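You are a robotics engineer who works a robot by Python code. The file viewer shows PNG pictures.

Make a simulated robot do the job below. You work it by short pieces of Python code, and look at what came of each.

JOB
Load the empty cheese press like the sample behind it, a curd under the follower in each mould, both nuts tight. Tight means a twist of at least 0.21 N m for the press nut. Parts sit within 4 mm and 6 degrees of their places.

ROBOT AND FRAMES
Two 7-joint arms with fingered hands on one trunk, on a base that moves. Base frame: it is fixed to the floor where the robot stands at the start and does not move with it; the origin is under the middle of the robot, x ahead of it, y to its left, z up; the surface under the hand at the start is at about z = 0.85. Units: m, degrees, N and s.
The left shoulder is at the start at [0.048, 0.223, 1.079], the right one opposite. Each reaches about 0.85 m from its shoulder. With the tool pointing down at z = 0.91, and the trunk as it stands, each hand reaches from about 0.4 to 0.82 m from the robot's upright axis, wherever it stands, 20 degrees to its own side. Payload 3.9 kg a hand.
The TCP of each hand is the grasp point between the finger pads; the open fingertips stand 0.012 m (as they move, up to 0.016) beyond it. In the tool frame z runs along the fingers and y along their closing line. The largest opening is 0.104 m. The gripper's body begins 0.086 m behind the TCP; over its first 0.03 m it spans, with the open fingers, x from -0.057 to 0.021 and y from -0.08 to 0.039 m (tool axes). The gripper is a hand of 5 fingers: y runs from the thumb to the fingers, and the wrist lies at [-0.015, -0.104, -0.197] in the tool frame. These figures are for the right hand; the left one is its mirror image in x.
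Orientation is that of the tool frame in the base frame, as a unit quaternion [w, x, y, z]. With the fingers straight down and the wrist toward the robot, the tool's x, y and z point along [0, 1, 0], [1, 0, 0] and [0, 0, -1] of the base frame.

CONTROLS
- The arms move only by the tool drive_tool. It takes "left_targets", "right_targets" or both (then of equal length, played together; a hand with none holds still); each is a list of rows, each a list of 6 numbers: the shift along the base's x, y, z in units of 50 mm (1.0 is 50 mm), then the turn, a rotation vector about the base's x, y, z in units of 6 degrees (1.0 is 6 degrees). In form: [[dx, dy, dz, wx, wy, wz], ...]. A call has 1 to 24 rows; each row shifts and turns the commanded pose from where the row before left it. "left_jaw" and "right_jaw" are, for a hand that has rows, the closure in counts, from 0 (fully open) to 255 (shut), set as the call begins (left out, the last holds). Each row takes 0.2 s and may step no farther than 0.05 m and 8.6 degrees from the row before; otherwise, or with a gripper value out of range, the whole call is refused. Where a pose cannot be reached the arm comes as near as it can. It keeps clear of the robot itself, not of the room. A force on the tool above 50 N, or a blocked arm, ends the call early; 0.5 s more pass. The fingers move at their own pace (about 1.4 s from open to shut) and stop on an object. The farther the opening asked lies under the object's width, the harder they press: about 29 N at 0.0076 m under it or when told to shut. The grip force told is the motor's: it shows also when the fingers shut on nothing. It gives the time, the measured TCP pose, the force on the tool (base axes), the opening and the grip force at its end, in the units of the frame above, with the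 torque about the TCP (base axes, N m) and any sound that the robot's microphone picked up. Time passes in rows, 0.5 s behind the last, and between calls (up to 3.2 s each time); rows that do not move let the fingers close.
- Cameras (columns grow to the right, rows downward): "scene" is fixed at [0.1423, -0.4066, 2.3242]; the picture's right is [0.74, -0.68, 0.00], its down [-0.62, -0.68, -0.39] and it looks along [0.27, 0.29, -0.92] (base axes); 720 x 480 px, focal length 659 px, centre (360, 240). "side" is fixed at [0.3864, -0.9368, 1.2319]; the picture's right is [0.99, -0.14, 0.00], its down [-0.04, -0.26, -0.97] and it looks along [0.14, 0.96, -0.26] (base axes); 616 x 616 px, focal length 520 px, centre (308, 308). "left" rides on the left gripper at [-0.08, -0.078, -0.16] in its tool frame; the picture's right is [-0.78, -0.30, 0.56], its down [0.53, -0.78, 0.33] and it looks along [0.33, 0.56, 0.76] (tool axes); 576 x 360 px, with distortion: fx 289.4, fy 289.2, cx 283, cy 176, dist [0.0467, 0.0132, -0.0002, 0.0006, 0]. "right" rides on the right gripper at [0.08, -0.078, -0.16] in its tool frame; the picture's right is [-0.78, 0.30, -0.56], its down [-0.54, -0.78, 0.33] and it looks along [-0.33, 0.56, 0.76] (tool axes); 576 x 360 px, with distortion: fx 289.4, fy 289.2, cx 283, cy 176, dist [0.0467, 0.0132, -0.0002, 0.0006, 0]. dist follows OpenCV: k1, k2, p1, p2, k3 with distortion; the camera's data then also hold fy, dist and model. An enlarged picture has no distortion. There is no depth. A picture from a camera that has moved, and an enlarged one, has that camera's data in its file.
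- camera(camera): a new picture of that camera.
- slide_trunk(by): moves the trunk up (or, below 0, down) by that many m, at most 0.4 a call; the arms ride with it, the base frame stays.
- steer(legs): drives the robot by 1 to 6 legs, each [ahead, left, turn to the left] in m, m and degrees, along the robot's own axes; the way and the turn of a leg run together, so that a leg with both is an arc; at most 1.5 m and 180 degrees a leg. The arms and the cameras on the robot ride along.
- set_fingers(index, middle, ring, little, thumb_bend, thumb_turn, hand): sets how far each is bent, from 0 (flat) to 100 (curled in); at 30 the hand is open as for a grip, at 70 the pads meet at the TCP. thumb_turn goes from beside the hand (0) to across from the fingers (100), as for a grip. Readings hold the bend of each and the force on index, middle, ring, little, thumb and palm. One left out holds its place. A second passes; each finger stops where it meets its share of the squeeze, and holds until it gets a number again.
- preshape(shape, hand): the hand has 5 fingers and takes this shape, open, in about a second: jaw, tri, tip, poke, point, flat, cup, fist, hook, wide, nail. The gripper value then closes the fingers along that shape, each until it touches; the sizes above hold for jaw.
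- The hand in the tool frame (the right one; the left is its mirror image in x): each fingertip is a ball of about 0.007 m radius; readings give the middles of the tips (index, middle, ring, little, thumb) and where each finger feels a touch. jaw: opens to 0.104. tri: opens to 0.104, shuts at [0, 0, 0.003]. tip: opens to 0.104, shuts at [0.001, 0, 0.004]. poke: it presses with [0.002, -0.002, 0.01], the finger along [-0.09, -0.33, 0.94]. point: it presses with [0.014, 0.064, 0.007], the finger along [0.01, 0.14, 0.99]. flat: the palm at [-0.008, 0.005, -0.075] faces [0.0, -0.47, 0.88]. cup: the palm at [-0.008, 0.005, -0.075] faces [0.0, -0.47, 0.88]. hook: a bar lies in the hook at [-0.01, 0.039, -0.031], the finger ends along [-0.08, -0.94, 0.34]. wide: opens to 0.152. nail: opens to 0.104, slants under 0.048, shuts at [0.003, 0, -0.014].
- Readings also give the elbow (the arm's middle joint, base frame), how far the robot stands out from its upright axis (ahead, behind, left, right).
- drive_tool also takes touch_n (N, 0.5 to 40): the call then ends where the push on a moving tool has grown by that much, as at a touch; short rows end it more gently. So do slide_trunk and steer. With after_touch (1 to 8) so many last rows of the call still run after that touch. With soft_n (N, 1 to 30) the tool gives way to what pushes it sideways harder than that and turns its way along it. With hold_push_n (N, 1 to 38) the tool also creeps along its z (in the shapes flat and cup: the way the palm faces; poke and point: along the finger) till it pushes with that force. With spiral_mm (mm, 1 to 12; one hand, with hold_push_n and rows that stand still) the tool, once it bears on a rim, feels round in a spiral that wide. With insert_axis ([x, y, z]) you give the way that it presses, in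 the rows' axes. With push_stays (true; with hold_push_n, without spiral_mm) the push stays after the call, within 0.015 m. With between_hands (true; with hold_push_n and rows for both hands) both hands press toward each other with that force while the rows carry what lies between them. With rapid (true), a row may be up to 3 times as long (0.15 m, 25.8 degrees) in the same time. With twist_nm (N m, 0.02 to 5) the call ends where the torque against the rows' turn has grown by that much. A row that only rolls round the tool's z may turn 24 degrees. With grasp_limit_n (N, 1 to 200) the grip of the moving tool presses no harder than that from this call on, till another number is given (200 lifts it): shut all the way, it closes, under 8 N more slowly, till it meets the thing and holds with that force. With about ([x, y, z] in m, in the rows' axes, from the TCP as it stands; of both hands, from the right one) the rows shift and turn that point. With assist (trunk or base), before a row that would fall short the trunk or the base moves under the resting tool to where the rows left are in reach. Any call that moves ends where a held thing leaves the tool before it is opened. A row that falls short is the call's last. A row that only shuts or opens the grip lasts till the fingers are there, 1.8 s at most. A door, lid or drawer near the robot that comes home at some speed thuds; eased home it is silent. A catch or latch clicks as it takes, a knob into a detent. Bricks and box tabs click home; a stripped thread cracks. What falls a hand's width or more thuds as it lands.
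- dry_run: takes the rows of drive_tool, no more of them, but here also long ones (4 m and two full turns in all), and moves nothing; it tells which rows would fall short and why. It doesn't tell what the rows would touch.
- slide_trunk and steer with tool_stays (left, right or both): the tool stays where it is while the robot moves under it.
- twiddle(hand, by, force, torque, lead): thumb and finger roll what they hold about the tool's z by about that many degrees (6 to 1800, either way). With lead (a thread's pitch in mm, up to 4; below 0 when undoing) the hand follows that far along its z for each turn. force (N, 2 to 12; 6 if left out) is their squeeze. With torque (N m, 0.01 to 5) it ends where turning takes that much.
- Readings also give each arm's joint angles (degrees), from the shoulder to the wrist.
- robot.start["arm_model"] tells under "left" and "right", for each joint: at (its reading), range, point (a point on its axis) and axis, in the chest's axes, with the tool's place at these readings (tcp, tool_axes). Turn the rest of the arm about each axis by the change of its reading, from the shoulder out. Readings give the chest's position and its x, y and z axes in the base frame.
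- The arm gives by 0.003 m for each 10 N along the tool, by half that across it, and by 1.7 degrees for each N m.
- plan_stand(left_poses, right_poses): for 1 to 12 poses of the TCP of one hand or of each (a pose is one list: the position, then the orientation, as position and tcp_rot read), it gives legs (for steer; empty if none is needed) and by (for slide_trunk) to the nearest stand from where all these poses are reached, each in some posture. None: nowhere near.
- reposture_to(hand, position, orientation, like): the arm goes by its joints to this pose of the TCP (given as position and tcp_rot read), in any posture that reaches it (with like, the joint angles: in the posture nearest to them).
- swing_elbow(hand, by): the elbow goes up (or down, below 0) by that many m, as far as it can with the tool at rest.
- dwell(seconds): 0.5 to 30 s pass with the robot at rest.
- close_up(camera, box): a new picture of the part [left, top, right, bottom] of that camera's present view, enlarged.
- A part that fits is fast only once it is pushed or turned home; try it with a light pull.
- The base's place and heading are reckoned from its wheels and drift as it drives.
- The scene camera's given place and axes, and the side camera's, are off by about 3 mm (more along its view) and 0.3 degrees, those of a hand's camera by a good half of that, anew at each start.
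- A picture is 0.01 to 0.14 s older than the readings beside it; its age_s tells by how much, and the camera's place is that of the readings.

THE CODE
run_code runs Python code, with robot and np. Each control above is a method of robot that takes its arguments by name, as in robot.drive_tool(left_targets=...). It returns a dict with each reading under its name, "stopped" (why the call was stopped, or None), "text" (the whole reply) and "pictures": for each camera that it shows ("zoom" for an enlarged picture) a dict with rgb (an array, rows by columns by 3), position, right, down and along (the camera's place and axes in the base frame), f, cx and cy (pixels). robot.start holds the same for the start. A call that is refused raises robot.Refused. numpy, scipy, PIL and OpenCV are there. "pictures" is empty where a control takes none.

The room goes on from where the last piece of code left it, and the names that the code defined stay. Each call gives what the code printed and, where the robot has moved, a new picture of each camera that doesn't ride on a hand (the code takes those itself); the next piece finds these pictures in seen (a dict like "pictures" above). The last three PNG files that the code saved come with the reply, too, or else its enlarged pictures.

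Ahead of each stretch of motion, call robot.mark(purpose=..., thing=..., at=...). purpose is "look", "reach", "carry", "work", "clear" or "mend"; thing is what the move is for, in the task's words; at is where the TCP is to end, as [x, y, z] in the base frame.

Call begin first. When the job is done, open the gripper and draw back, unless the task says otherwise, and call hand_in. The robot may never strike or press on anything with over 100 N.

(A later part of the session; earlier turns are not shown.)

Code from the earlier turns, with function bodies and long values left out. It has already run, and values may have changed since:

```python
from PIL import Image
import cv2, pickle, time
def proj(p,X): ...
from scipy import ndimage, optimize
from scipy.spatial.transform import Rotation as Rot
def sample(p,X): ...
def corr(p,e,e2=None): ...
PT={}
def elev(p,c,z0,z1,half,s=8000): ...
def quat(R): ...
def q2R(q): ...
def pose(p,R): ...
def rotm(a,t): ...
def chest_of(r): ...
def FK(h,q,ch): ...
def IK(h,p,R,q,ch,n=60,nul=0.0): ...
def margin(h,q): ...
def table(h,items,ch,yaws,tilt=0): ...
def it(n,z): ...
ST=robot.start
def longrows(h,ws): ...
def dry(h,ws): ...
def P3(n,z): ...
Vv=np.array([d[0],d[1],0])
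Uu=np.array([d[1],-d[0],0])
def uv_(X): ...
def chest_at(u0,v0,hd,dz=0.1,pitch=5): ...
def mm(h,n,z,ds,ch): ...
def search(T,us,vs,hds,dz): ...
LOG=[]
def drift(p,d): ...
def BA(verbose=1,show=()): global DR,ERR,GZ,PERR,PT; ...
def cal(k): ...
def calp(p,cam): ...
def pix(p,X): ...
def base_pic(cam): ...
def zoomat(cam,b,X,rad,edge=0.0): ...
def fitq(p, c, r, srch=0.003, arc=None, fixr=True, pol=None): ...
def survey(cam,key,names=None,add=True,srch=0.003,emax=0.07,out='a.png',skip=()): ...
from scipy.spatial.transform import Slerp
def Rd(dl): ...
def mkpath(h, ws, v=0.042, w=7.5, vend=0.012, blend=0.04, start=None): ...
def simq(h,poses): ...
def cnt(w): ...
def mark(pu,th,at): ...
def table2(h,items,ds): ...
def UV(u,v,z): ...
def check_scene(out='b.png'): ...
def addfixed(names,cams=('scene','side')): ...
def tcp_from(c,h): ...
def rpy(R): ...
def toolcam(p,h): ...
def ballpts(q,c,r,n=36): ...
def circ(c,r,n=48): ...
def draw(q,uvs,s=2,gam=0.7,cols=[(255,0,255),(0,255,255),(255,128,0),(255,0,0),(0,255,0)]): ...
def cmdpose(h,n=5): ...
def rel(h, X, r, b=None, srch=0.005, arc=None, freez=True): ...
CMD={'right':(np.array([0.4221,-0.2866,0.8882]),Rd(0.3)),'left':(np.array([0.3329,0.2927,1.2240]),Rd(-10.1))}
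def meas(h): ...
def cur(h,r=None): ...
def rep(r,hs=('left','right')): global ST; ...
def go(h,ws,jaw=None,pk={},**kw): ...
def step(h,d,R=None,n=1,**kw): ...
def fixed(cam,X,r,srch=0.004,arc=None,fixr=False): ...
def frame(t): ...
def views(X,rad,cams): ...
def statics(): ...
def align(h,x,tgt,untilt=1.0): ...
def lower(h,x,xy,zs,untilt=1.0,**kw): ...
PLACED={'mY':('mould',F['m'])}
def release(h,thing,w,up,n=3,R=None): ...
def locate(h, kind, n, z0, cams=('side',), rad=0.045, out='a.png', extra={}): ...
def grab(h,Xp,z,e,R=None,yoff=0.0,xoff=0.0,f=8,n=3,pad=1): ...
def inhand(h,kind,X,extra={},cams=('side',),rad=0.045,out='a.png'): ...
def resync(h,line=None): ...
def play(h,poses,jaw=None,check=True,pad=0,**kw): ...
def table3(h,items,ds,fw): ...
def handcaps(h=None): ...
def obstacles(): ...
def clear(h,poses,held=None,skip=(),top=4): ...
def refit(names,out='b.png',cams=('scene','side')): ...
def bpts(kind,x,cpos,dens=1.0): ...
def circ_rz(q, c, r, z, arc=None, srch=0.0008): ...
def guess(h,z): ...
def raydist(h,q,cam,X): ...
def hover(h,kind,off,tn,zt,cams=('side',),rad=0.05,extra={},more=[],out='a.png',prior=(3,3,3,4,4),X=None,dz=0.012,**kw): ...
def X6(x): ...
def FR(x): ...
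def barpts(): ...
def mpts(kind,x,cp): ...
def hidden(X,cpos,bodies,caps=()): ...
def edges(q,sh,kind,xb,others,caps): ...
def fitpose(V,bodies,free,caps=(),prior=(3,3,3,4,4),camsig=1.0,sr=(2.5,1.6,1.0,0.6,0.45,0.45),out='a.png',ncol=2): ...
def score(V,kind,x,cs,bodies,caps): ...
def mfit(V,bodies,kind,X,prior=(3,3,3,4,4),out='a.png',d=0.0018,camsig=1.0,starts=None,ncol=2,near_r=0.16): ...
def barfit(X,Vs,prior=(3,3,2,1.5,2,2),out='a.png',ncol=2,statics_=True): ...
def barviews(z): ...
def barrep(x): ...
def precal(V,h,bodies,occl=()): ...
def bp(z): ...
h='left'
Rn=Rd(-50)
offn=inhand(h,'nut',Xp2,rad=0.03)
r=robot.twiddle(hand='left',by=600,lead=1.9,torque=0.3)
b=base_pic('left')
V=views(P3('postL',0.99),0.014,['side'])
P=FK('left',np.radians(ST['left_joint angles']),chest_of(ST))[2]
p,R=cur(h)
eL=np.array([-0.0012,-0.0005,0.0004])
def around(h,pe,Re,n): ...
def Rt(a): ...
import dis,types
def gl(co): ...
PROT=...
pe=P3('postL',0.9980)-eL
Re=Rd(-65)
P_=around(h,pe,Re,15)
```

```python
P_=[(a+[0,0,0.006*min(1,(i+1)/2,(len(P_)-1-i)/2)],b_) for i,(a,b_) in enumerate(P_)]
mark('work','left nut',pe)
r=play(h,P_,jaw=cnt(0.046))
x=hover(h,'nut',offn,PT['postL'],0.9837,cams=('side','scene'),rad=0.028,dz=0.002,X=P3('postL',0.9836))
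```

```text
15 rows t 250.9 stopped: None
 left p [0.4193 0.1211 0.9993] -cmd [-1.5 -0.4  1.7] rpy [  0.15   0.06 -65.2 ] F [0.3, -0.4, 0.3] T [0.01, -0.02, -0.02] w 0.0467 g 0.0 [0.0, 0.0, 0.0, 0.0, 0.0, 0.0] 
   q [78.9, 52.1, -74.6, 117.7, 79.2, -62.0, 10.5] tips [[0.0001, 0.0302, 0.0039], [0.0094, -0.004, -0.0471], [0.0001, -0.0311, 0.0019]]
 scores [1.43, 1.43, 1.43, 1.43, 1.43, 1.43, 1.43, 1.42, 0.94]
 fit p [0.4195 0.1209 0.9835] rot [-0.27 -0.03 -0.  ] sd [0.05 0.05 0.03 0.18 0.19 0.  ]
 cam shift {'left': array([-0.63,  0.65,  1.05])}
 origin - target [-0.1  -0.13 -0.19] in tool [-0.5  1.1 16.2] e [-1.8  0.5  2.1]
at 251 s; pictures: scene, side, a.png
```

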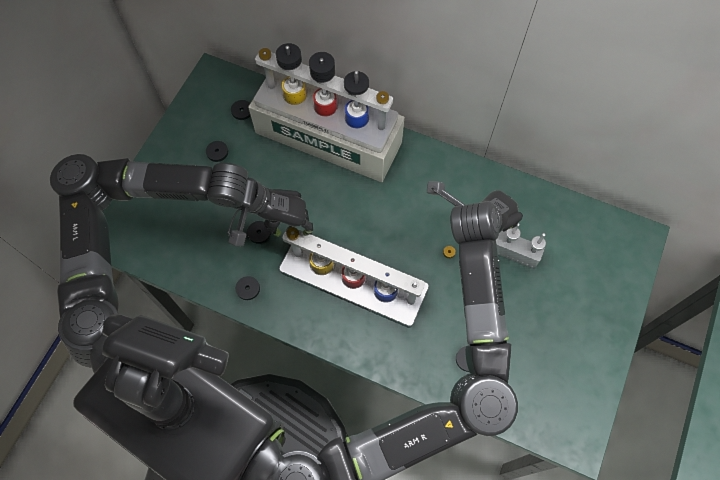

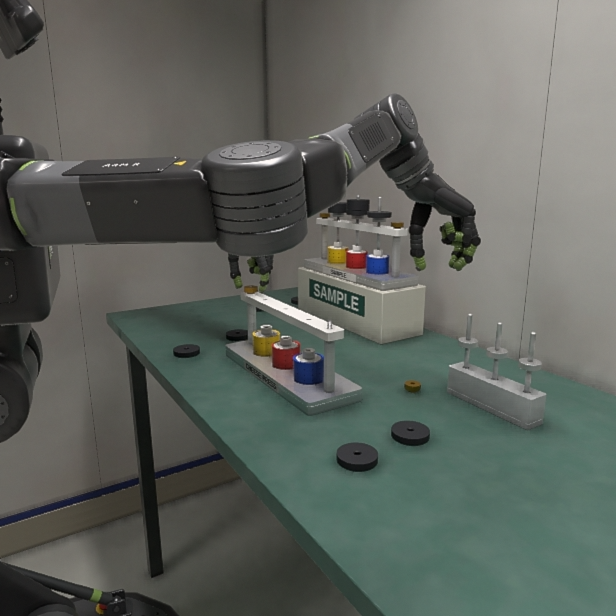

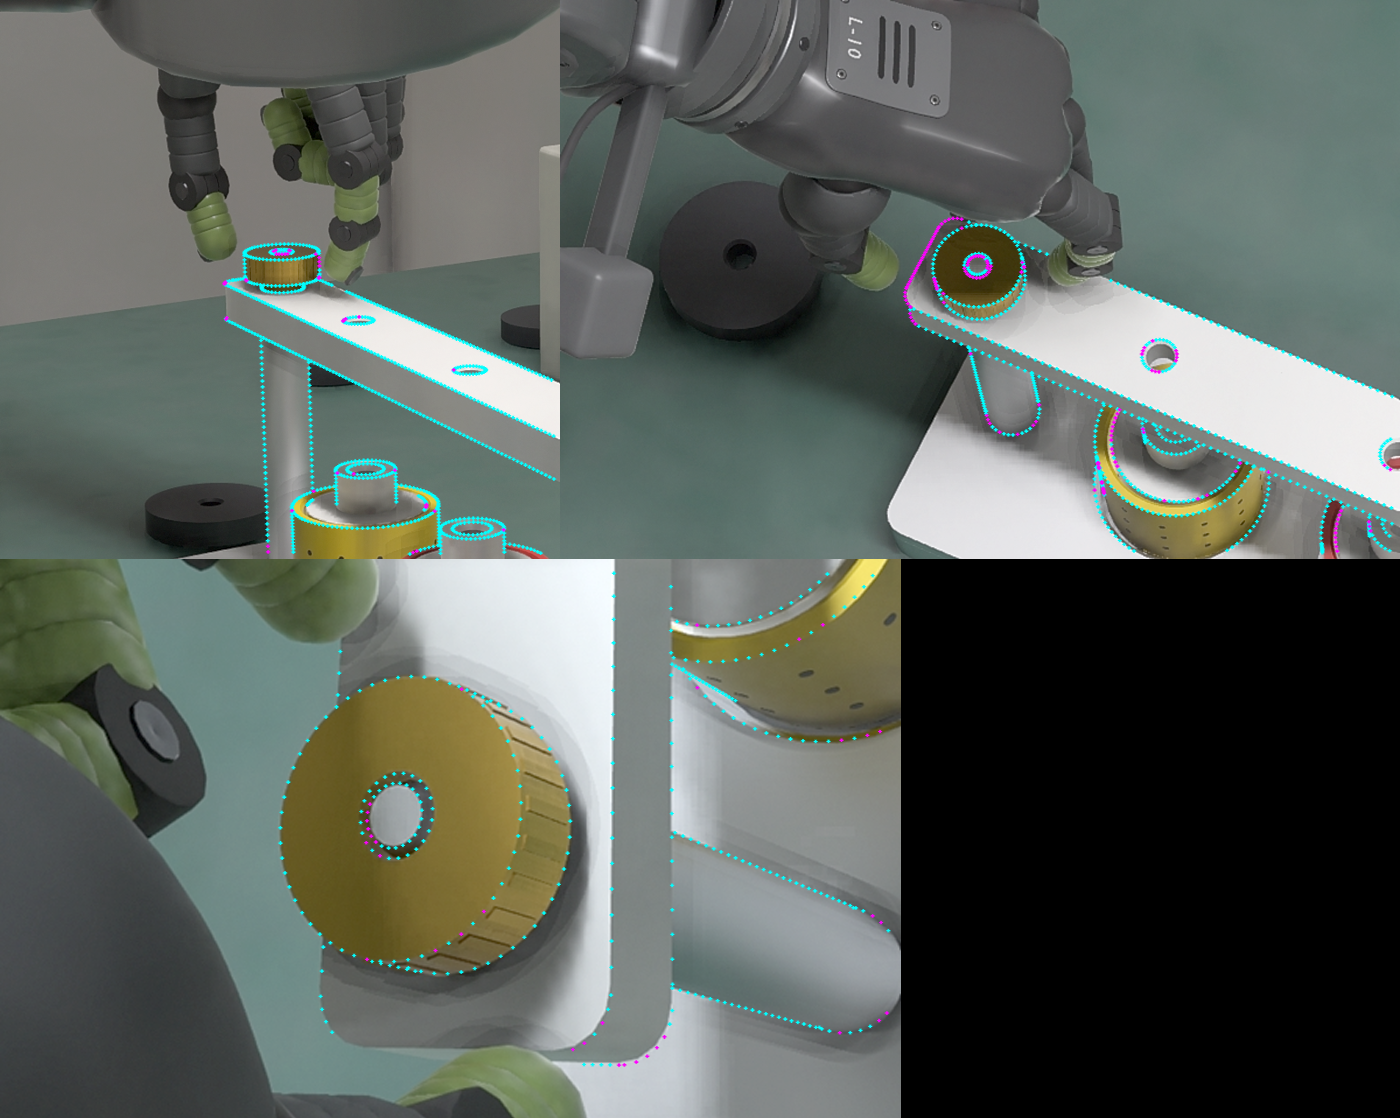

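```python
p,R=cur(h)
r=step(h,R@np.array([-0.0003,0.0013,0.0018]))
r=play(h,[],jaw=255,grasp_limit_n=20,pad=1);print(r['left_touch'])
def turn(h,deg,n,**kw):
    p,R=cur(h);return play(h,[(p,Rot.from_euler('z',-deg*(i+1)/n,degrees=True).as_matrix()@R) for i in range(n)],**kw)
r=turn(h,36,24,twist_nm=0.3);print(r['text'][:700])
```

```text
1 rows t 251.4 stopped: None
 left p [0.4213 0.1223 0.9973] -cmd [-0.3  1.9  1.5] rpy [ -0.01   0.26 -65.09] F [-0.6, 0.0, -0.7] T [0.02, 0.0, 0.0] w 0.0467 g 0.1 [0.0, 0.0, 0.1, 0.0, 0.0, 0.0] 
   q [78.8, 52.0, -74.7, 117.6, 79.1, -61.9, 10.4] tips [[0.0001, 0.0302, 0.0039], [0.0094, -0.004, -0.0471], [0.0001, -0.0311, 0.0019]]
1 rows t 253.2 stopped: None
 left p [0.421  0.12   0.9966] -cmd [-0.6 -0.4  0.8] rpy [  0.05   0.1  -65.2 ] F [1.3, -1.5, -0.5] T [-0.05, -0.01, -0.03] w 0.0221 g 20.4 [18.5, 0.0, 0.0, 0.1, 16.9, 0.0] 
   q [78.7, 51.9, -74.7, 117.6, 79.1, -61.8, 10.4] tips [[0.0002, 0.0166, 0.0041], [0.009, -0.0043, -0.0501], [-0.0004, -0.0182, 0.0036]]
[[-0.0003, 0.0131, 0.0039], None, None, None, [0.0001, -0.0144, 0.0024]]
24 rows t 260.3 stopped: None
 left p [0.4185 0.1208 0.9974] -cmd [-3.1  0.4  1.6] rpy [   0.13    0.1  -100.64] F [-5.8, -3.0, -0.5] T [-0.01, 0.0, 0.18] w 0.0215 g 19.6 [18.9, 0.0, 0.0, 0.0, 20.2, 0.0] 
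   q [78.0, 46.9, -72.1, 103.4, 104.9, -69.9, -38.3] tips [[-0.0023, 0.0149, 0.0044], [0.0085, -0.0031, -0.0593], [-0.0027, -0.0179, 0.0029]]
time_s: 260.3
left_position: [0.4185, 0.1208, 0.9974]
left_tcp_rot: [-0.001, 0.994, 0.113, 0.001]
left_contact_force: [-5.8, -3.0, -0.5]
left_ft_torque: [-0.01, 0.0, 0.18]
left_grip_width: 0.0215
left_grasp_force: 19.6
left_shape: tip
left_bend: [63.0, 100.0, 100.0, 100.0, 61.0, 100.0]
left_finger forces: [18.9, 0.0, 0.0, 0.0, 20.2, 0.0]
left_fingertips: [[-0.0023, 0.0149, 0.0044], [0.0085, -0.0031, -0.0593], [0.0248, -0.004, -0.0658], [0.0367, -0.0057, -0.0703], [-0.0027, -0.0179, 0.0029]]
left_touch: [[-0.0023, 0.0114, 0.0037], -, -, -, [-0.0014, -0.0138, 0.0029]]
left_joint angles: [78.0, 46.9, -72.1, 103.4, 104.9, -69.9, -38.3]
left_elbow: [0.1707, 0.4025, 1.1454]
right_position: [0.704,
at 260 s; pictures: scene, side
```

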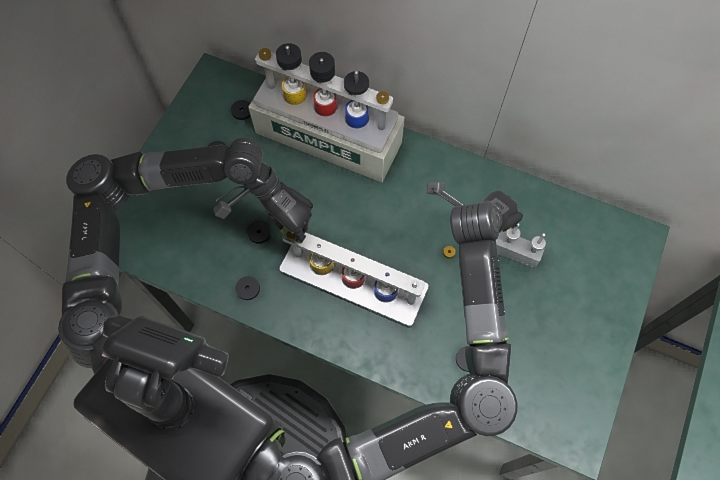

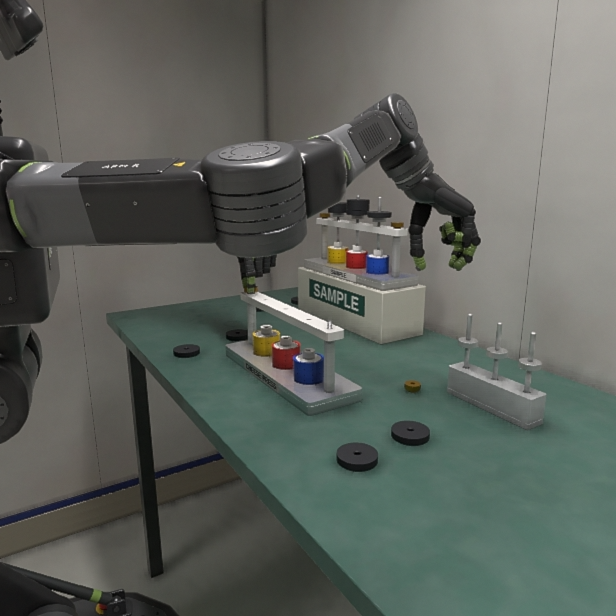

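```python
old=np.array(Image.open('a.png'));Image.fromarray(old).save('old_nut.png')
Vn=views(P3('postL',0.9856),0.028,['side','scene','left'])
rs=lambda q:cv2.resize(q['rgb'],(int(round(q['rgb'].shape[1]*560/q['rgb'].shape[0])),560),interpolation=cv2.INTER_CUBIC)
A_=np.concatenate([cv2.resize(im[220:320,220:350],None,fx=6,fy=6,interpolation=cv2.INTER_CUBIC) for im in(old,rs(Vn[0]))],1)
Image.fromarray(A_).save('a.png');Image.fromarray(rs(Vn[2])).save('b.png')
```

```text
at 260 s; pictures: old_nut.png, a.png, b.png
```

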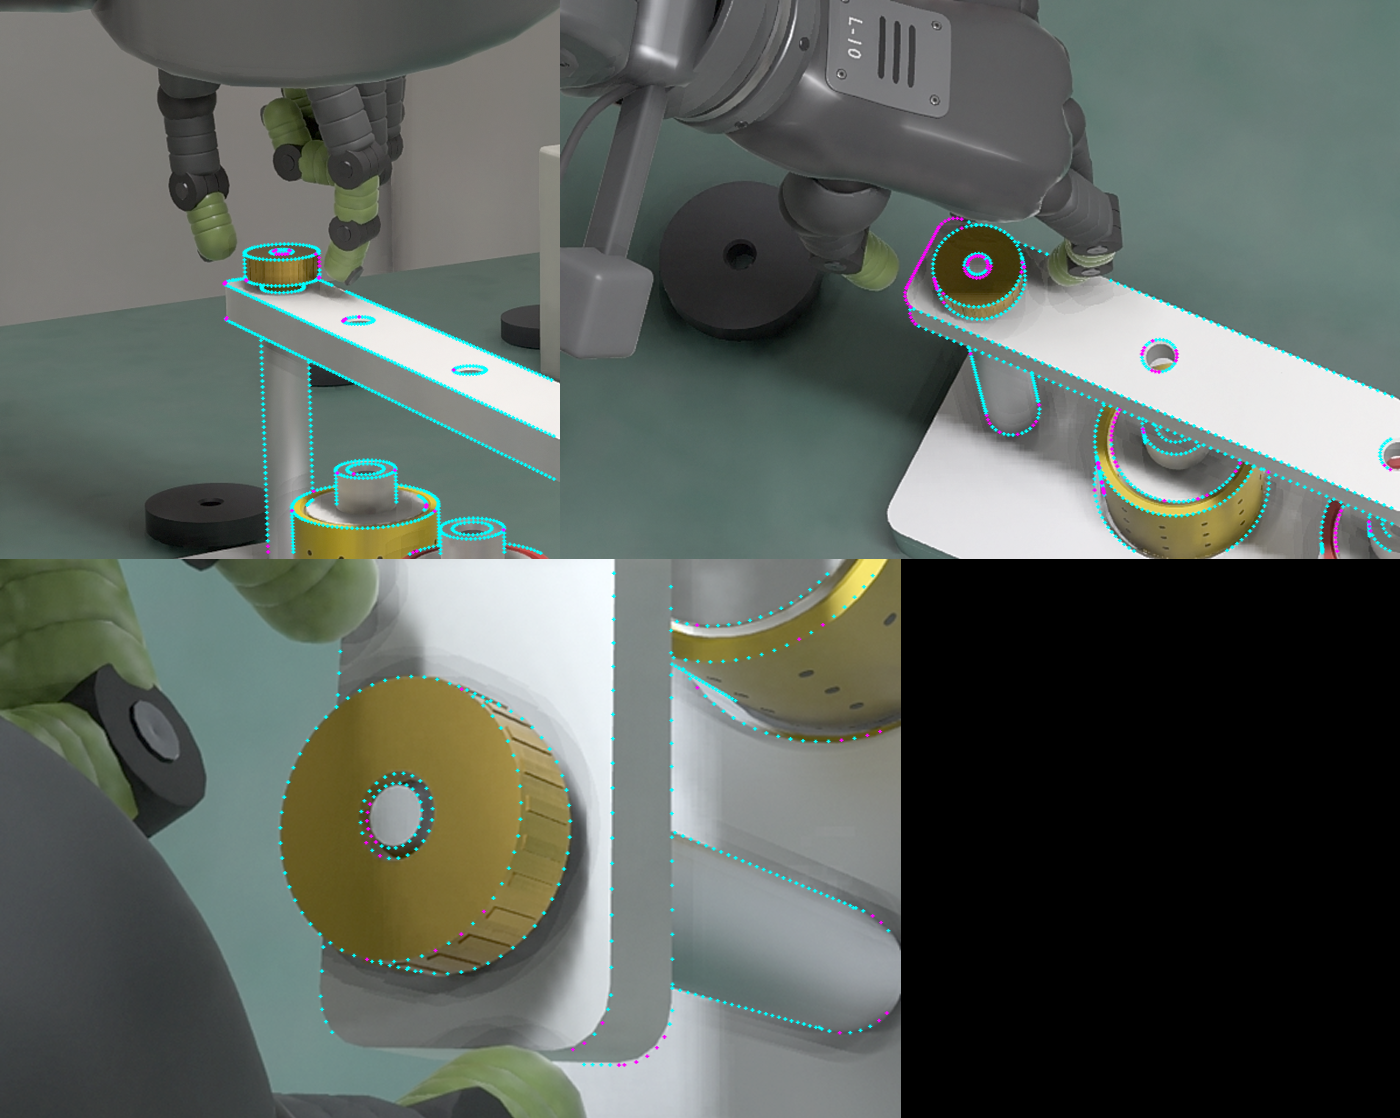

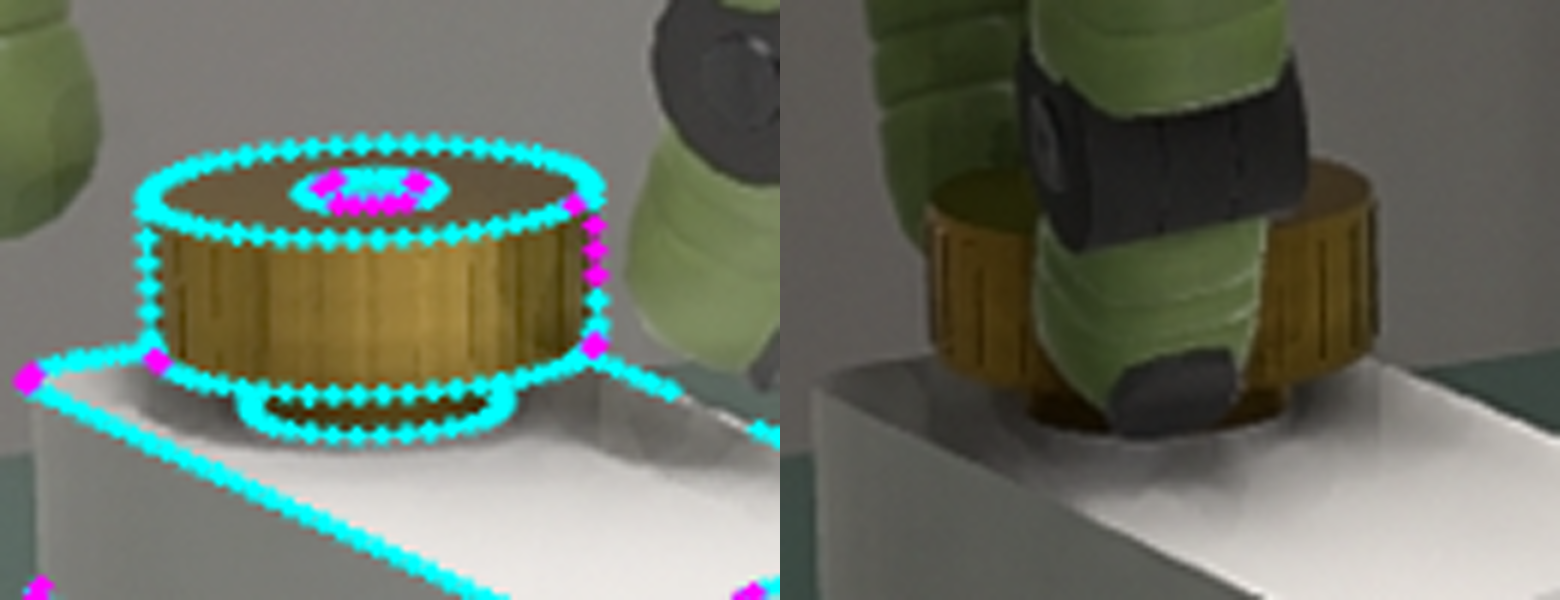

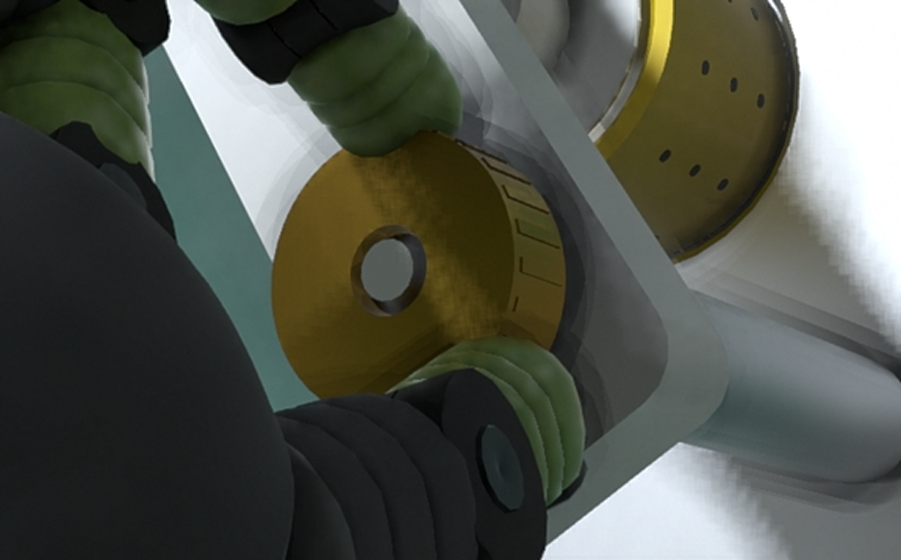

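```python
from scipy.spatial import cKDTree
NC=P3('postL',0.9835)
def ring(C,r,z,a=np.radians(np.arange(0,360,0.5))): return C+np.stack([r*np.cos(a),r*np.sin(a),0*a+z],1)
def unwrap(q,C):
    a=np.radians(np.arange(0,360,0.25));out=[]
    for rr,z in [(r_,0.014) for r_ in np.linspace(0.012,0.0142,12)]+[(0.0142,z) for z in np.linspace(0.014,0.004,60)]:
        u_=proj(q,ring(C,rr,z,a)).astype(np.float32)-.5;out.append(cv2.remap(q['rgb'],u_[None,:,0],u_[None,:,1],cv2.INTER_CUBIC)[0])
    return np.array(out)
qn=Vn[2]
F_,cs_=fitpose([qn],{'p':('nut',NC),'bar':PLACED['bar']},['p'],handcaps('left'),prior=(.01,.01,.01,.01,.01),camsig=2,out='b.png')
qn=dict(qn);qn['position']=qn['position']+cs_['left']
tile=old[559:1118,:901].copy();sc_=560/qn['rgb'].shape[0]
cy_=(tile[...,0]<30)&(tile[...,1]>240)&(tile[...,2]>240);lb,nl=ndimage.label(cy_);dots=np.array(ndimage.center_of_mass(cy_,lb,range(1,nl+1)))[:,::-1]+.5
xb_=PLACED['bar'][1];tt=np.linspace(0.06,0.16,400)[:,None]
curves=np.concatenate([ring(NC,.014,.014),ring(NC,.0042,.014),ring(NC,.014,.004)]+[xb_[:3]+(tt*Vv+s*0.017*Uu+[0,0,z])@FR(xb_).T for s,z in[(1,.014),(-1,.014),(-1,0)]])
def camq(w):
    Rz=Rot.from_euler('z',35.45,degrees=True).as_matrix();Rr=Rot.from_rotvec(w[3:6]).as_matrix()@Rz
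    q=dict(qn);q.update(position=NC+Rz@(qn['position']-NC)+w[:3],right=Rr@qn['right'],down=Rr@qn['down'],along=Rr@qn['along'],f=qn['f']*sc_*(1+w[6]),cx=qn['cx']*sc_,cy=qn['cy']*sc_,rgb=tile);return q
def res(w):
    d=cKDTree(proj(camq(w),curves)).query(dots)[0];return np.r_[np.sqrt(np.log1p((d/2)**2)),w[:3]/0.002,w[3:6]/0.02,w[6]/0.02]
best=min((optimize.least_squares(res,np.r_[np.random.randn(3)*0.001,0,0,0,0],x_scale=[1e-3]*3+[5e-3]*3+[.01],diff_step=None,max_nfev=60) for _ in range(8)),key=lambda s:s.cost);print(best.x,best.cost)
qo=camq(best.x);U1,U2=unwrap(qo,NC),unwrap(qn,NC)
im=np.concatenate([U1,np.zeros((4,1440,3),np.uint8),np.clip(U2*1.7,0,255).astype(np.uint8)],0)[:,600:1300]
Image.fromarray(cv2.resize(im,None,fx=2.5,fy=3,interpolation=cv2.INTER_CUBIC)).save('a.png')
Image.fromarray(draw(qo,[proj(qo,curves[::6])],1.0,cols=[(255,0,0)])).save('c.png')
```

```text
fit p [0.4196 0.121  0.9835] rot [-0. -0. -0.] sd [0.01 0.01 0.01 0.01 0.01 0.  ]
 cam shift {'left': array([-0.91, -0.13,  0.92])}
[ 0.0021  0.0015  0.002  -0.0028  0.0119 -0.0004 -0.0111] 480.34209686161523
at 260 s; pictures: b.png, a.png, c.png
```

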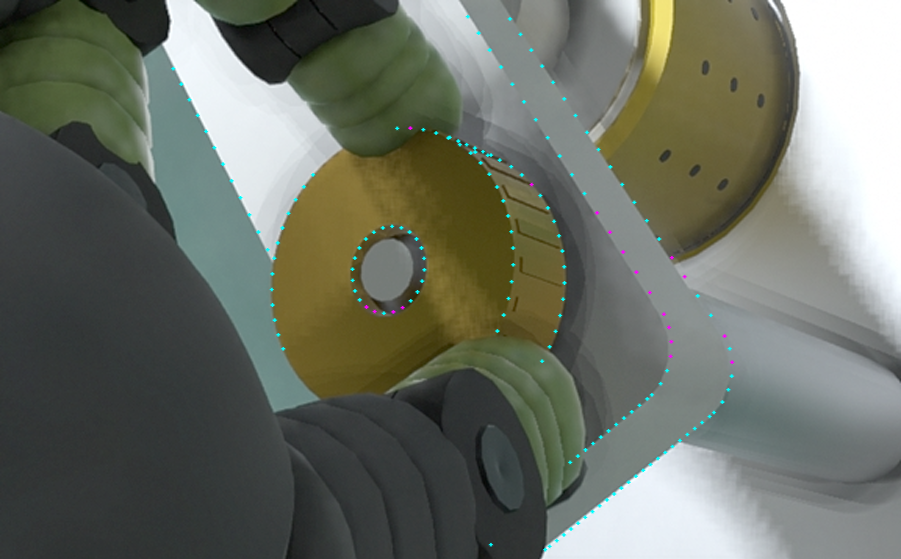

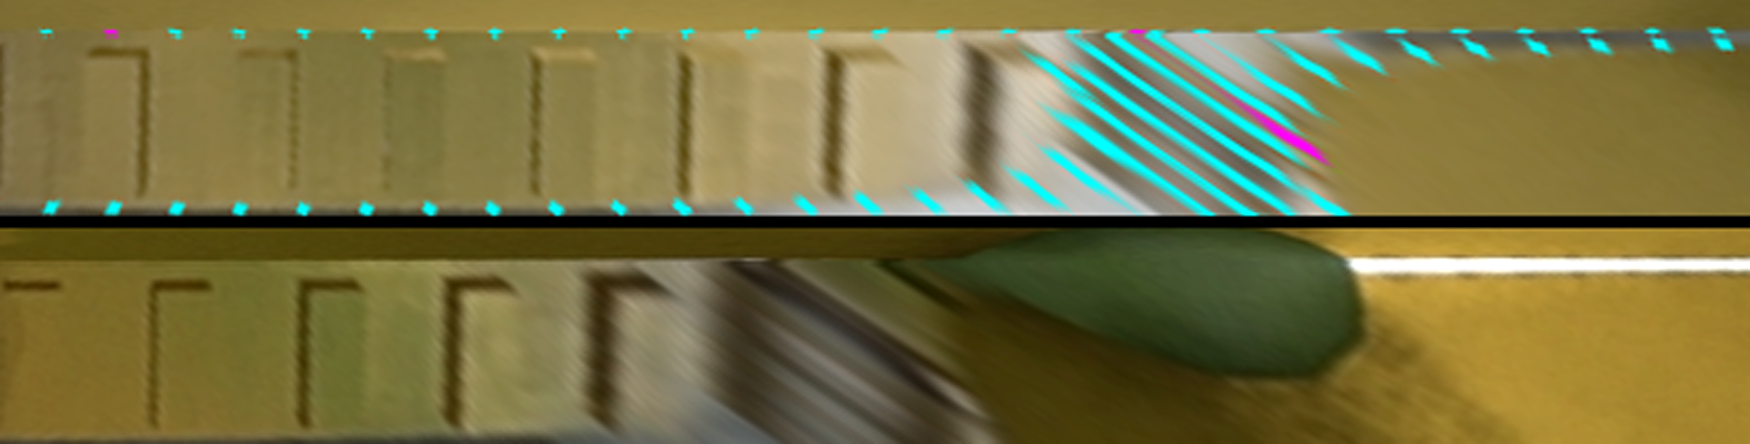

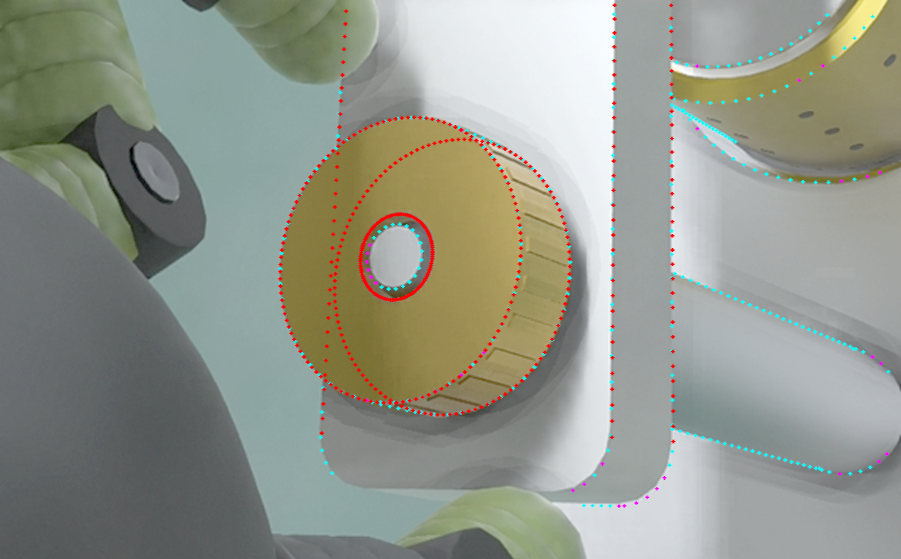

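```python
def ft(h,n=12):
    A=[]
    for i in range(n):
        r=robot.camera(camera=h)
        if h+'_ft_torque' not in r: print(r.keys());return
        A.append(r[h+'_contact_force']+r[h+'_ft_torque'])
    A=np.array(A);print(h,'F',A[:,:3].mean(0).round(2),'T',A[:,3:].mean(0).round(3),'sd',A.std(0).round(3),'t',r.get('time_s'));return A.mean(0)
ft('left')
```

```text
dict_keys(['stopped', 'text', 'taken', 'pictures'])
at 260 s; pictures: none, as the robot has not moved
```

```python
def ft(h,n=3):
    A=[]
    for i in range(n):
        r=robot.dwell(seconds=0.5);A.append(list(r[h+'_mean force'])+list(r[h+'_ft_torque']))
    A=np.array(A);print(h,'F',A[:,:3].mean(0).round(2),'Tz',A[:,5],'t',r.get('time_s'),r[h+'_finger forces'],r[h+'_touch']);return A.mean(0)
f_=ft('left',2)
import re
tz=[float(m.group(1)) for t_ in LOG for m in [re.search(r'left_ft_torque: \[.*, (.*)\]',t_)] if m];print(tz[-25:])
tz=[float(m.group(1)) for t_ in LOG for m in [re.search(r'right_ft_torque: \[.*, (.*)\]',t_)] if m];print(tz[-25:])
```

```text
left F [-7.17 -2.3   0.61] Tz [0.18 0.11] t 261.3 [18.8, 0.0, 0.0, 0.1, 20.3, 0.0] [[-0.0018, 0.0119, 0.0037], None, None, None, [-0.0012, -0.0139, 0.003]]
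[0.02, 0.0, -0.02, -0.01, -0.03, -0.02, -0.01, -0.01, -0.01, 0.02, 0.0, -0.03, -0.04, -0.06, -0.03, -0.03, -0.01, -0.05, 0.02, 0.0, 0.0, -0.02, 0.0, -0.03, 0.18]
[0.0, 0.01, -0.01, -0.01, 0.01, -0.04, 0.02, -0.01, 0.01, 0.02, -0.01, 0.0, 0.02, 0.0, 0.02, -0.08, -0.02, -0.03, 0.01, 0.0, -0.02, -0.01, 0.01, 0.01, -0.05]
at 261 s; pictures: scene, side
```

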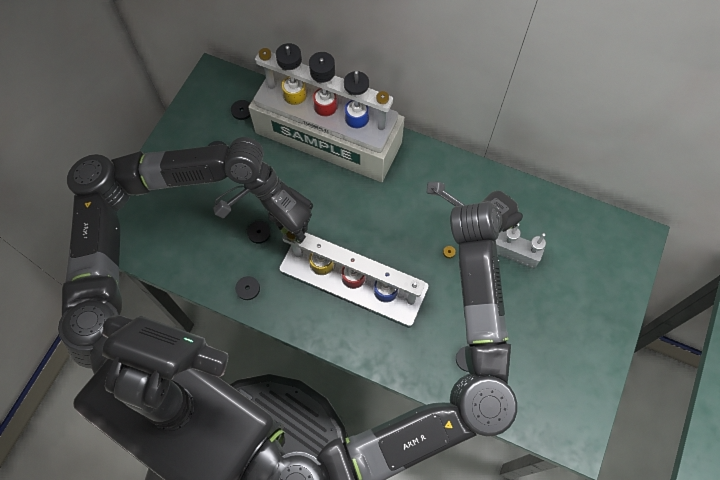

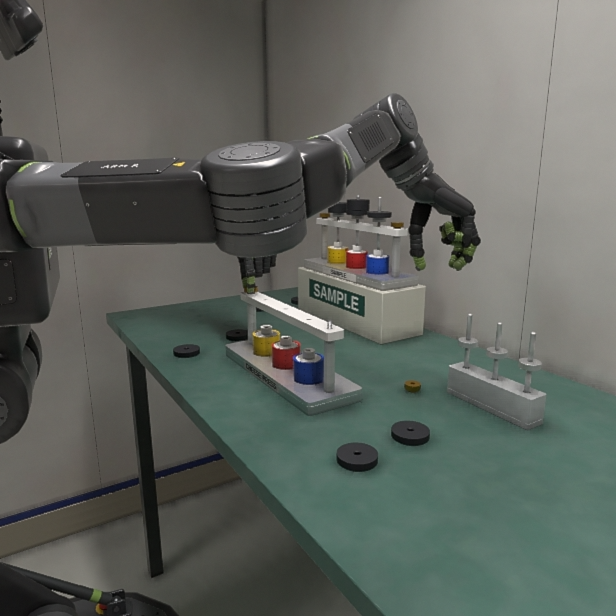

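```python
p,R=cur(h);p2=p+R@np.array([-0.0022,-0.0003,0])
r=play(h,[(p2,R)],jaw=255,grasp_limit_n=200,pad=2);print(r['left_touch'])
T0=r['left_ft_torque'][2]
r=turn(h,30,20,twist_nm=0.18);print(r['left_touch'])
def knurl(h,C,out='a.png'):
    q=views(C+[0,0,0.005],0.028,[h])[0]
    F_,cs_=fitpose([q],{'p':('nut',C),'bar':PLACED['bar']},['p'],handcaps(h),prior=(.01,.01,.01,.01,.01),camsig=2,out='b.png')
    q=dict(q);q['position']=q['position']+cs_[h];U=unwrap(q,C).astype(float);d=q['position']-C;a0=int(np.degrees(np.arctan2(d[1],d[0]))//15*15)
    U=np.roll(U,-(a0-60)*4,1)[:,:540];U=np.clip(U*170/np.percentile(U,90),0,255).astype(np.uint8)
    U=cv2.resize(U,None,fx=2.5,fy=3,interpolation=cv2.INTER_CUBIC);U[:20,::150]=(255,0,0)
    Image.fromarray(U).save(out);return U
K1=knurl('left',NC)
```

```text
3 rows t 261.9 stopped: None
 left p [0.4164 0.1198 0.9963] -cmd [-3.  -0.4  0.5] rpy [   0.24    0.09 -100.98] F [-4.0, -2.4, 0.6] T [-0.05, 0.03, 0.09] w 0.0198 g 29.6 [26.8, 0.0, 0.0, 0.0, 25.7, 0.1] 
   q [77.9, 47.1, -72.0, 103.8, 104.9, -69.9, -38.4] tips [[-0.0015, 0.0154, 0.0044], [0.0085, -0.0031, -0.0593], [-0.0021, -0.0183, 0.0025]]
[[-0.0003, 0.0122, 0.0046], None, None, None, [-0.0017, -0.0133, 0.0022]]
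20 rows t 265.3 stopped: stopped in row 13 (left hand): the held thing left the tool; the commanded pose is now the measured one
  > stopped in row 13 (left hand): the held thing left the tool; the commanded pose is now the measured one
 left p [0.4154 0.1148 0.9975] -cmd [-4.  -5.4  1.7] rpy [  -0.11   -0.12 -118.43] F [-2.7, -7.2, 0.1] T [-0.06, 0.02, -0.01] w 0.0053 g 29.2 [0.1, 0.1, 0.0, 0.1, 0.0, 0.0] 
   q [77.7, 41.7, -70.5, 96.7, 111.6, -80.0, -55.8] tips [[-0.0011, 0.0082, 0.0019], [0.0082, -0.003, -0.0563], [-0.0114, 0.0098, -0.0042]]
  resync left dry [0.4159 0.1162 0.9971] read [0.4154 0.1148 0.9975] cam [0.4135 0.1129 0.9975]
Traceback (most recent call last):
  File "code102", line 4, in <module>
    r=turn(h,30,20,twist_nm=0.18);print(r['left_touch'])
                                        ~^^^^^^^^^^^^^^
KeyError: 'left_touch'
at 265 s; pictures: scene, side
```

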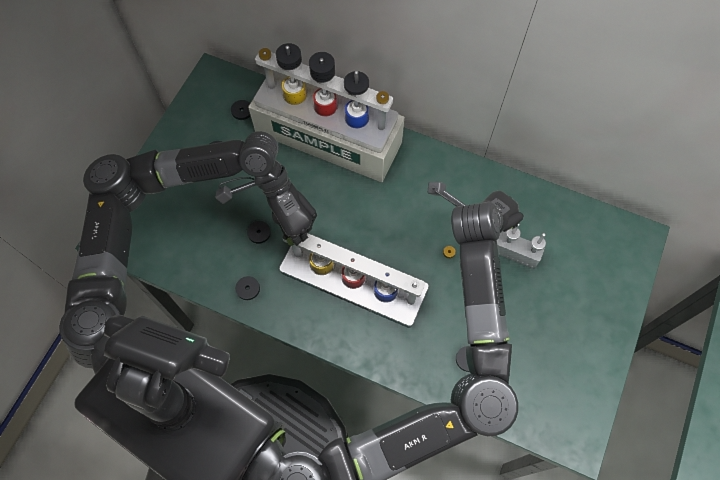

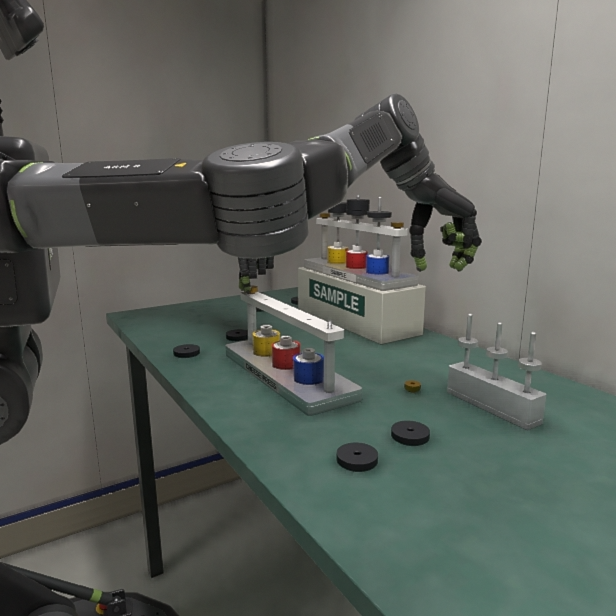

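```python
print(r['text'][:900])
V=views(NC+[0,0,0.01],0.035,['side','scene','left'])
Image.fromarray(np.concatenate([rs(V[0]),rs(V[2])],1)).save('a.png');Image.fromarray(rs(V[1])).save('c.png')
```

```text
time_s: 265.3
left_position: [0.4154, 0.1148, 0.9975]
left_tcp_rot: [0.001, 0.999, -0.042, -0.001]
left_contact_force: [-2.7, -7.2, 0.1]
left_ft_torque: [-0.06, 0.02, -0.01]
left_grip_width: 0.0053
left_grasp_force: 29.2
left_shape: tip
left_bend: [70.0, 99.0, 100.0, 100.0, 79.0, 98.0]
left_finger forces: [0.1, 0.1, 0.0, 0.1, 0.0, 0.0]
left_fingertips: [[-0.0011, 0.0082, 0.0019], [0.0082, -0.003, -0.0563], [0.0255, -0.0068, -0.0628], [0.036, -0.0067, -0.0692], [-0.0114, 0.0098, -0.0042]]
left_joint angles: [77.7, 41.7, -70.5, 96.7, 111.6, -80.0, -55.8]
left_elbow: [0.1951, 0.3903, 1.138]
right_position: [0.7047, -0.17, 1.0884]
right_tcp_rot: [-0.002, 0.674, 0.738, -0.002]
right_contact_force: [-0.5, 0.3, -0.2]
right_ft_torque: [0.04, -0.02, -0.04]
right_grip_width: 0.0435
right_grasp_force: 0.0
right_shape: tri
right_bend: [53.0, 53.0, 95.0, 96.0, 54.0, 100.0]
right_finger forces: [0.1,
at 265 s; pictures: a.png, c.png
```

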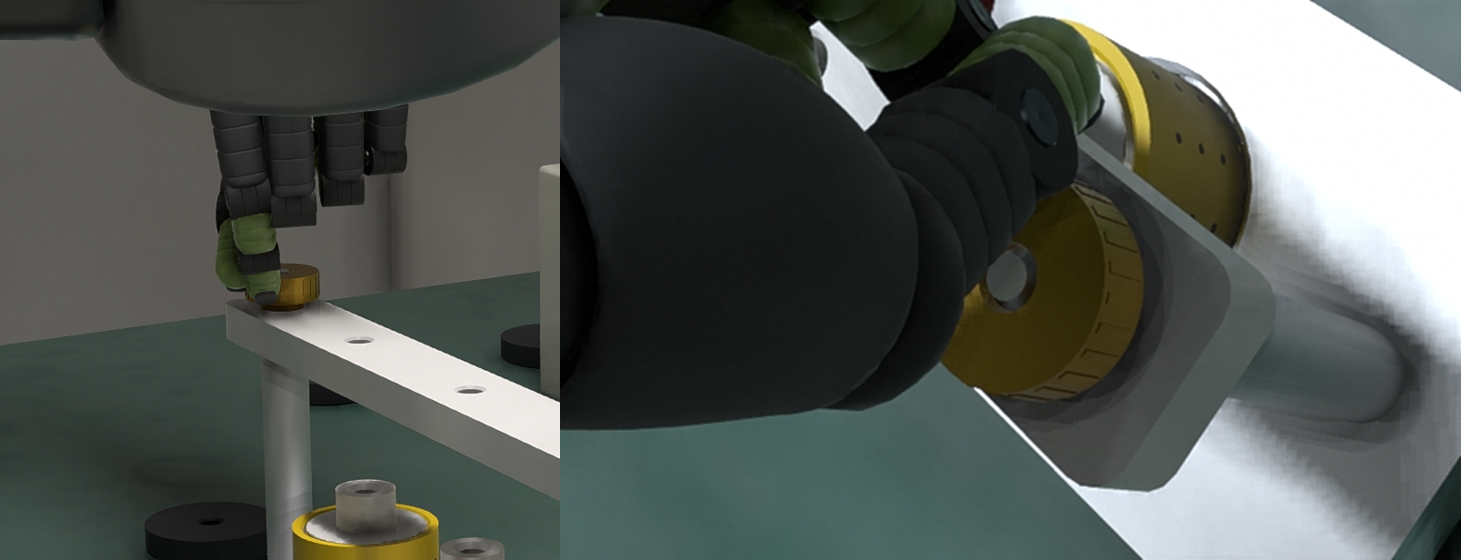

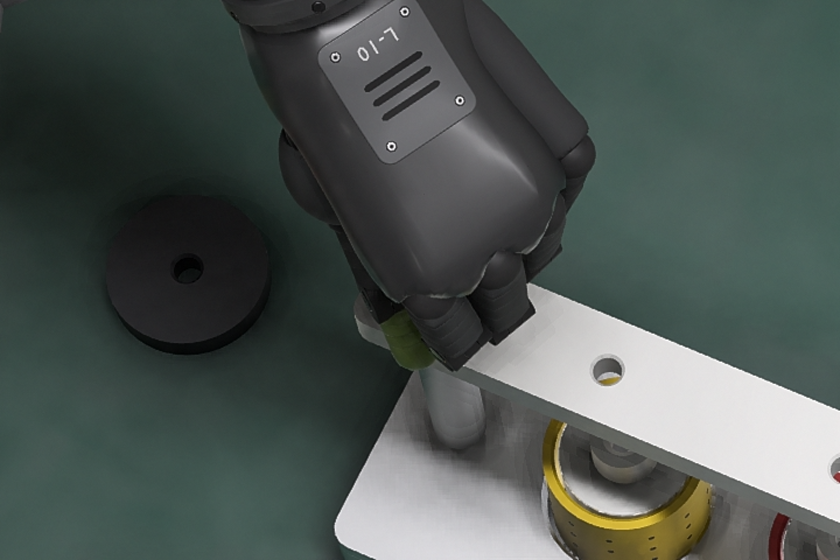

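```python
def knurl(h,C,out='a.png'):
    V_=views(C+[0,0,0.005],0.028,[h]);q=V_[0]
    precal(V_,h,{'p':('nut',C),'bar':PLACED['bar']})
    F_,cs_=fitpose([q],{'p':('nut',C),'bar':PLACED['bar']},['p'],handcaps(h),prior=(.01,.01,.01,.01,.01),camsig=2,out='b.png')
    q=dict(q);q['position']=q['position']+cs_[h];U=unwrap(q,C).astype(float);d=q['position']-C;a0=int(np.degrees(np.arctan2(d[1],d[0]))//15*15)
    U=np.roll(U,-(a0-60)*4,1)[:,:540];U=np.clip(U*170/np.percentile(U,90),0,255).astype(np.uint8)
    U=cv2.resize(U,None,fx=2.5,fy=3,interpolation=cv2.INTER_CUBIC);U[:20,::150]=(255,0,0)
    pt,R_=tcp_from(V_[0]['base'],h);pt=pt+cs_[h]+V_[0].get('sh0',0);print(' nut in tool',np.round(R_.T@(C-pt)*1000,1),'e',np.round((pt-CMD[h][0])*1000,1))
    Image.fromarray(U).save(out);return U
K1=knurl('left',NC)
```

```text
precal left [0.6 0.  1.2]
 fit p [0.4196 0.121  0.9835] rot [-0. -0.  0.] sd [0.01 0.01 0.01 0.01 0.01 0.  ]
 cam shift {'left': array([-0.72,  0.5 ,  1.53])}
 nut in tool [ 5.6 -8.2 16.7] e [-2.6 -2.9  3.1]
at 265 s; pictures: b.png, a.png
```

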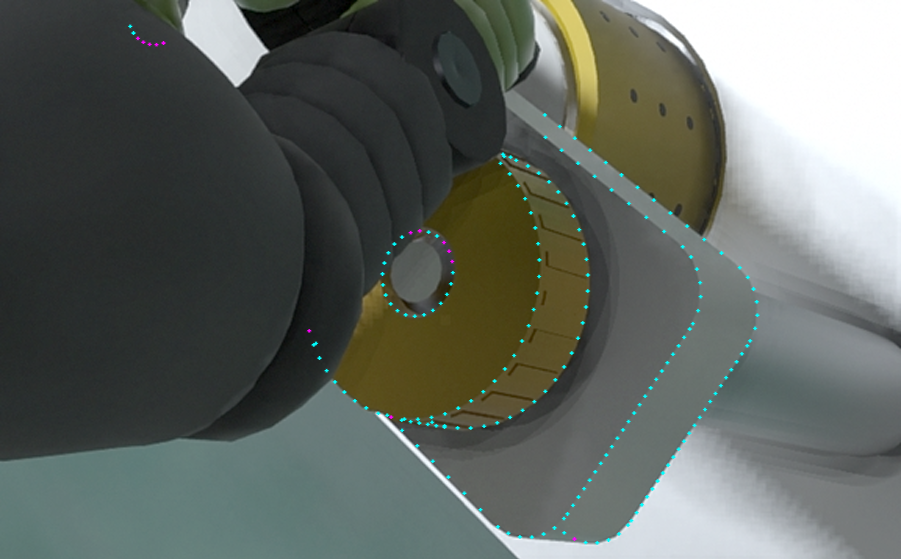

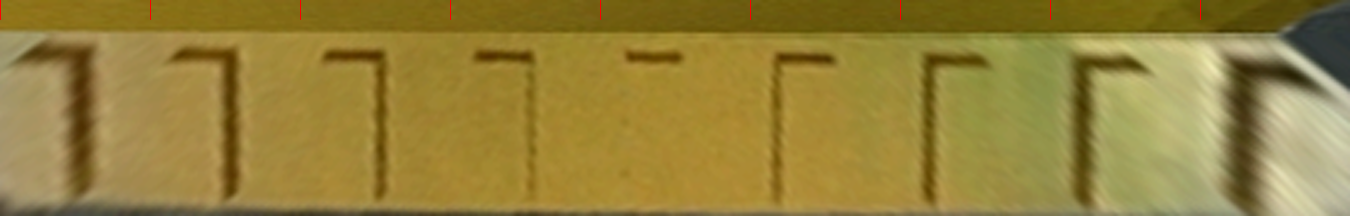

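```python
p,R=cur(h);hv=P3('postL',1.026)-eL
ws=[(p+R[:,1]*0.003+[0,0,0.02],R,0.01),(hv,Rd(-40))]
P_=mkpath(h,ws,w=8.2,vend=0.016);print(len(P_),[np.round(a[0]-p,3) for a in P_[:3]],simq(h,P_)[:2])
mark('mend','left nut',P3('postL',0.9975))
r=play(h,P_)
r=robot.preshape(shape='tri',hand='left');rep(r,['left'])
x=hover(h,'nut',offn,PT['postL'],0.9837,cams=('side',),rad=0.03,dz=0.002,X=NC,prior=(.3,.3,.5,.5,.5))
```

```text
12 [array([-0.   , -0.002,  0.017]), array([ 0.   , -0.002,  0.021]), array([ 0.001, -0.001,  0.022])] ((20, 4), np.float64(0.0))
12 rows t 268.4 stopped: None
 left p [0.421  0.122  1.0244] -cmd [ 0.2  0.5 -1.2] rpy [ -0.07  -0.09 -39.46] F [0.3, -0.5, 0.3] T [0.01, 0.01, -0.04] w 0.0 g 29.1 [0.0, 0.1, 0.0, 0.0, 0.0, 0.1] 
   q [85.6, 49.9, -76.7, 124.8, 65.2, -73.2, 46.9] tips [[-0.0017, 0.0063, 0.004], [0.0096, -0.0017, -0.0579], [-0.0001, -0.0011, 0.002]]
t 269.3 stopped: None
 left p [0.4209 0.1221 1.0246] -cmd [ 0.1  0.6 -1. ] rpy [ -0.07  -0.09 -39.62] F [-0.1, 0.2, 0.5] T [0.0, -0.03, -0.02] w 0.0944 g 0.1 [0.0, 0.1, 0.1, 0.0, 0.1, 0.1] 
   q [85.6, 49.9, -76.6, 124.8, 65.3, -73.2, 46.9] tips [[-0.0066, 0.0548, 0.0042], [0.009, 0.0544, 0.0029], [-0.0002, -0.0534, 0.0027]]
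 scores [1.43, 1.43, 1.43, 1.43, 1.05, 1.02, 0.99, 0.99, 0.86]
 fit p [0.4195 0.1201 0.9837] rot [-0.14 -0.05 -0.  ] sd [0.06 0.08 0.04 0.18 0.19 0.  ]
 cam shift {'left': array([-1.45, -0.27, -0.17])}
 origin - target [-0.07 -0.9  -0.  ] in tool [-0.3 -0.3 42.1] e [-0.9 -1.2  0.2]
at 272 s; pictures: scene, side, a.png
```

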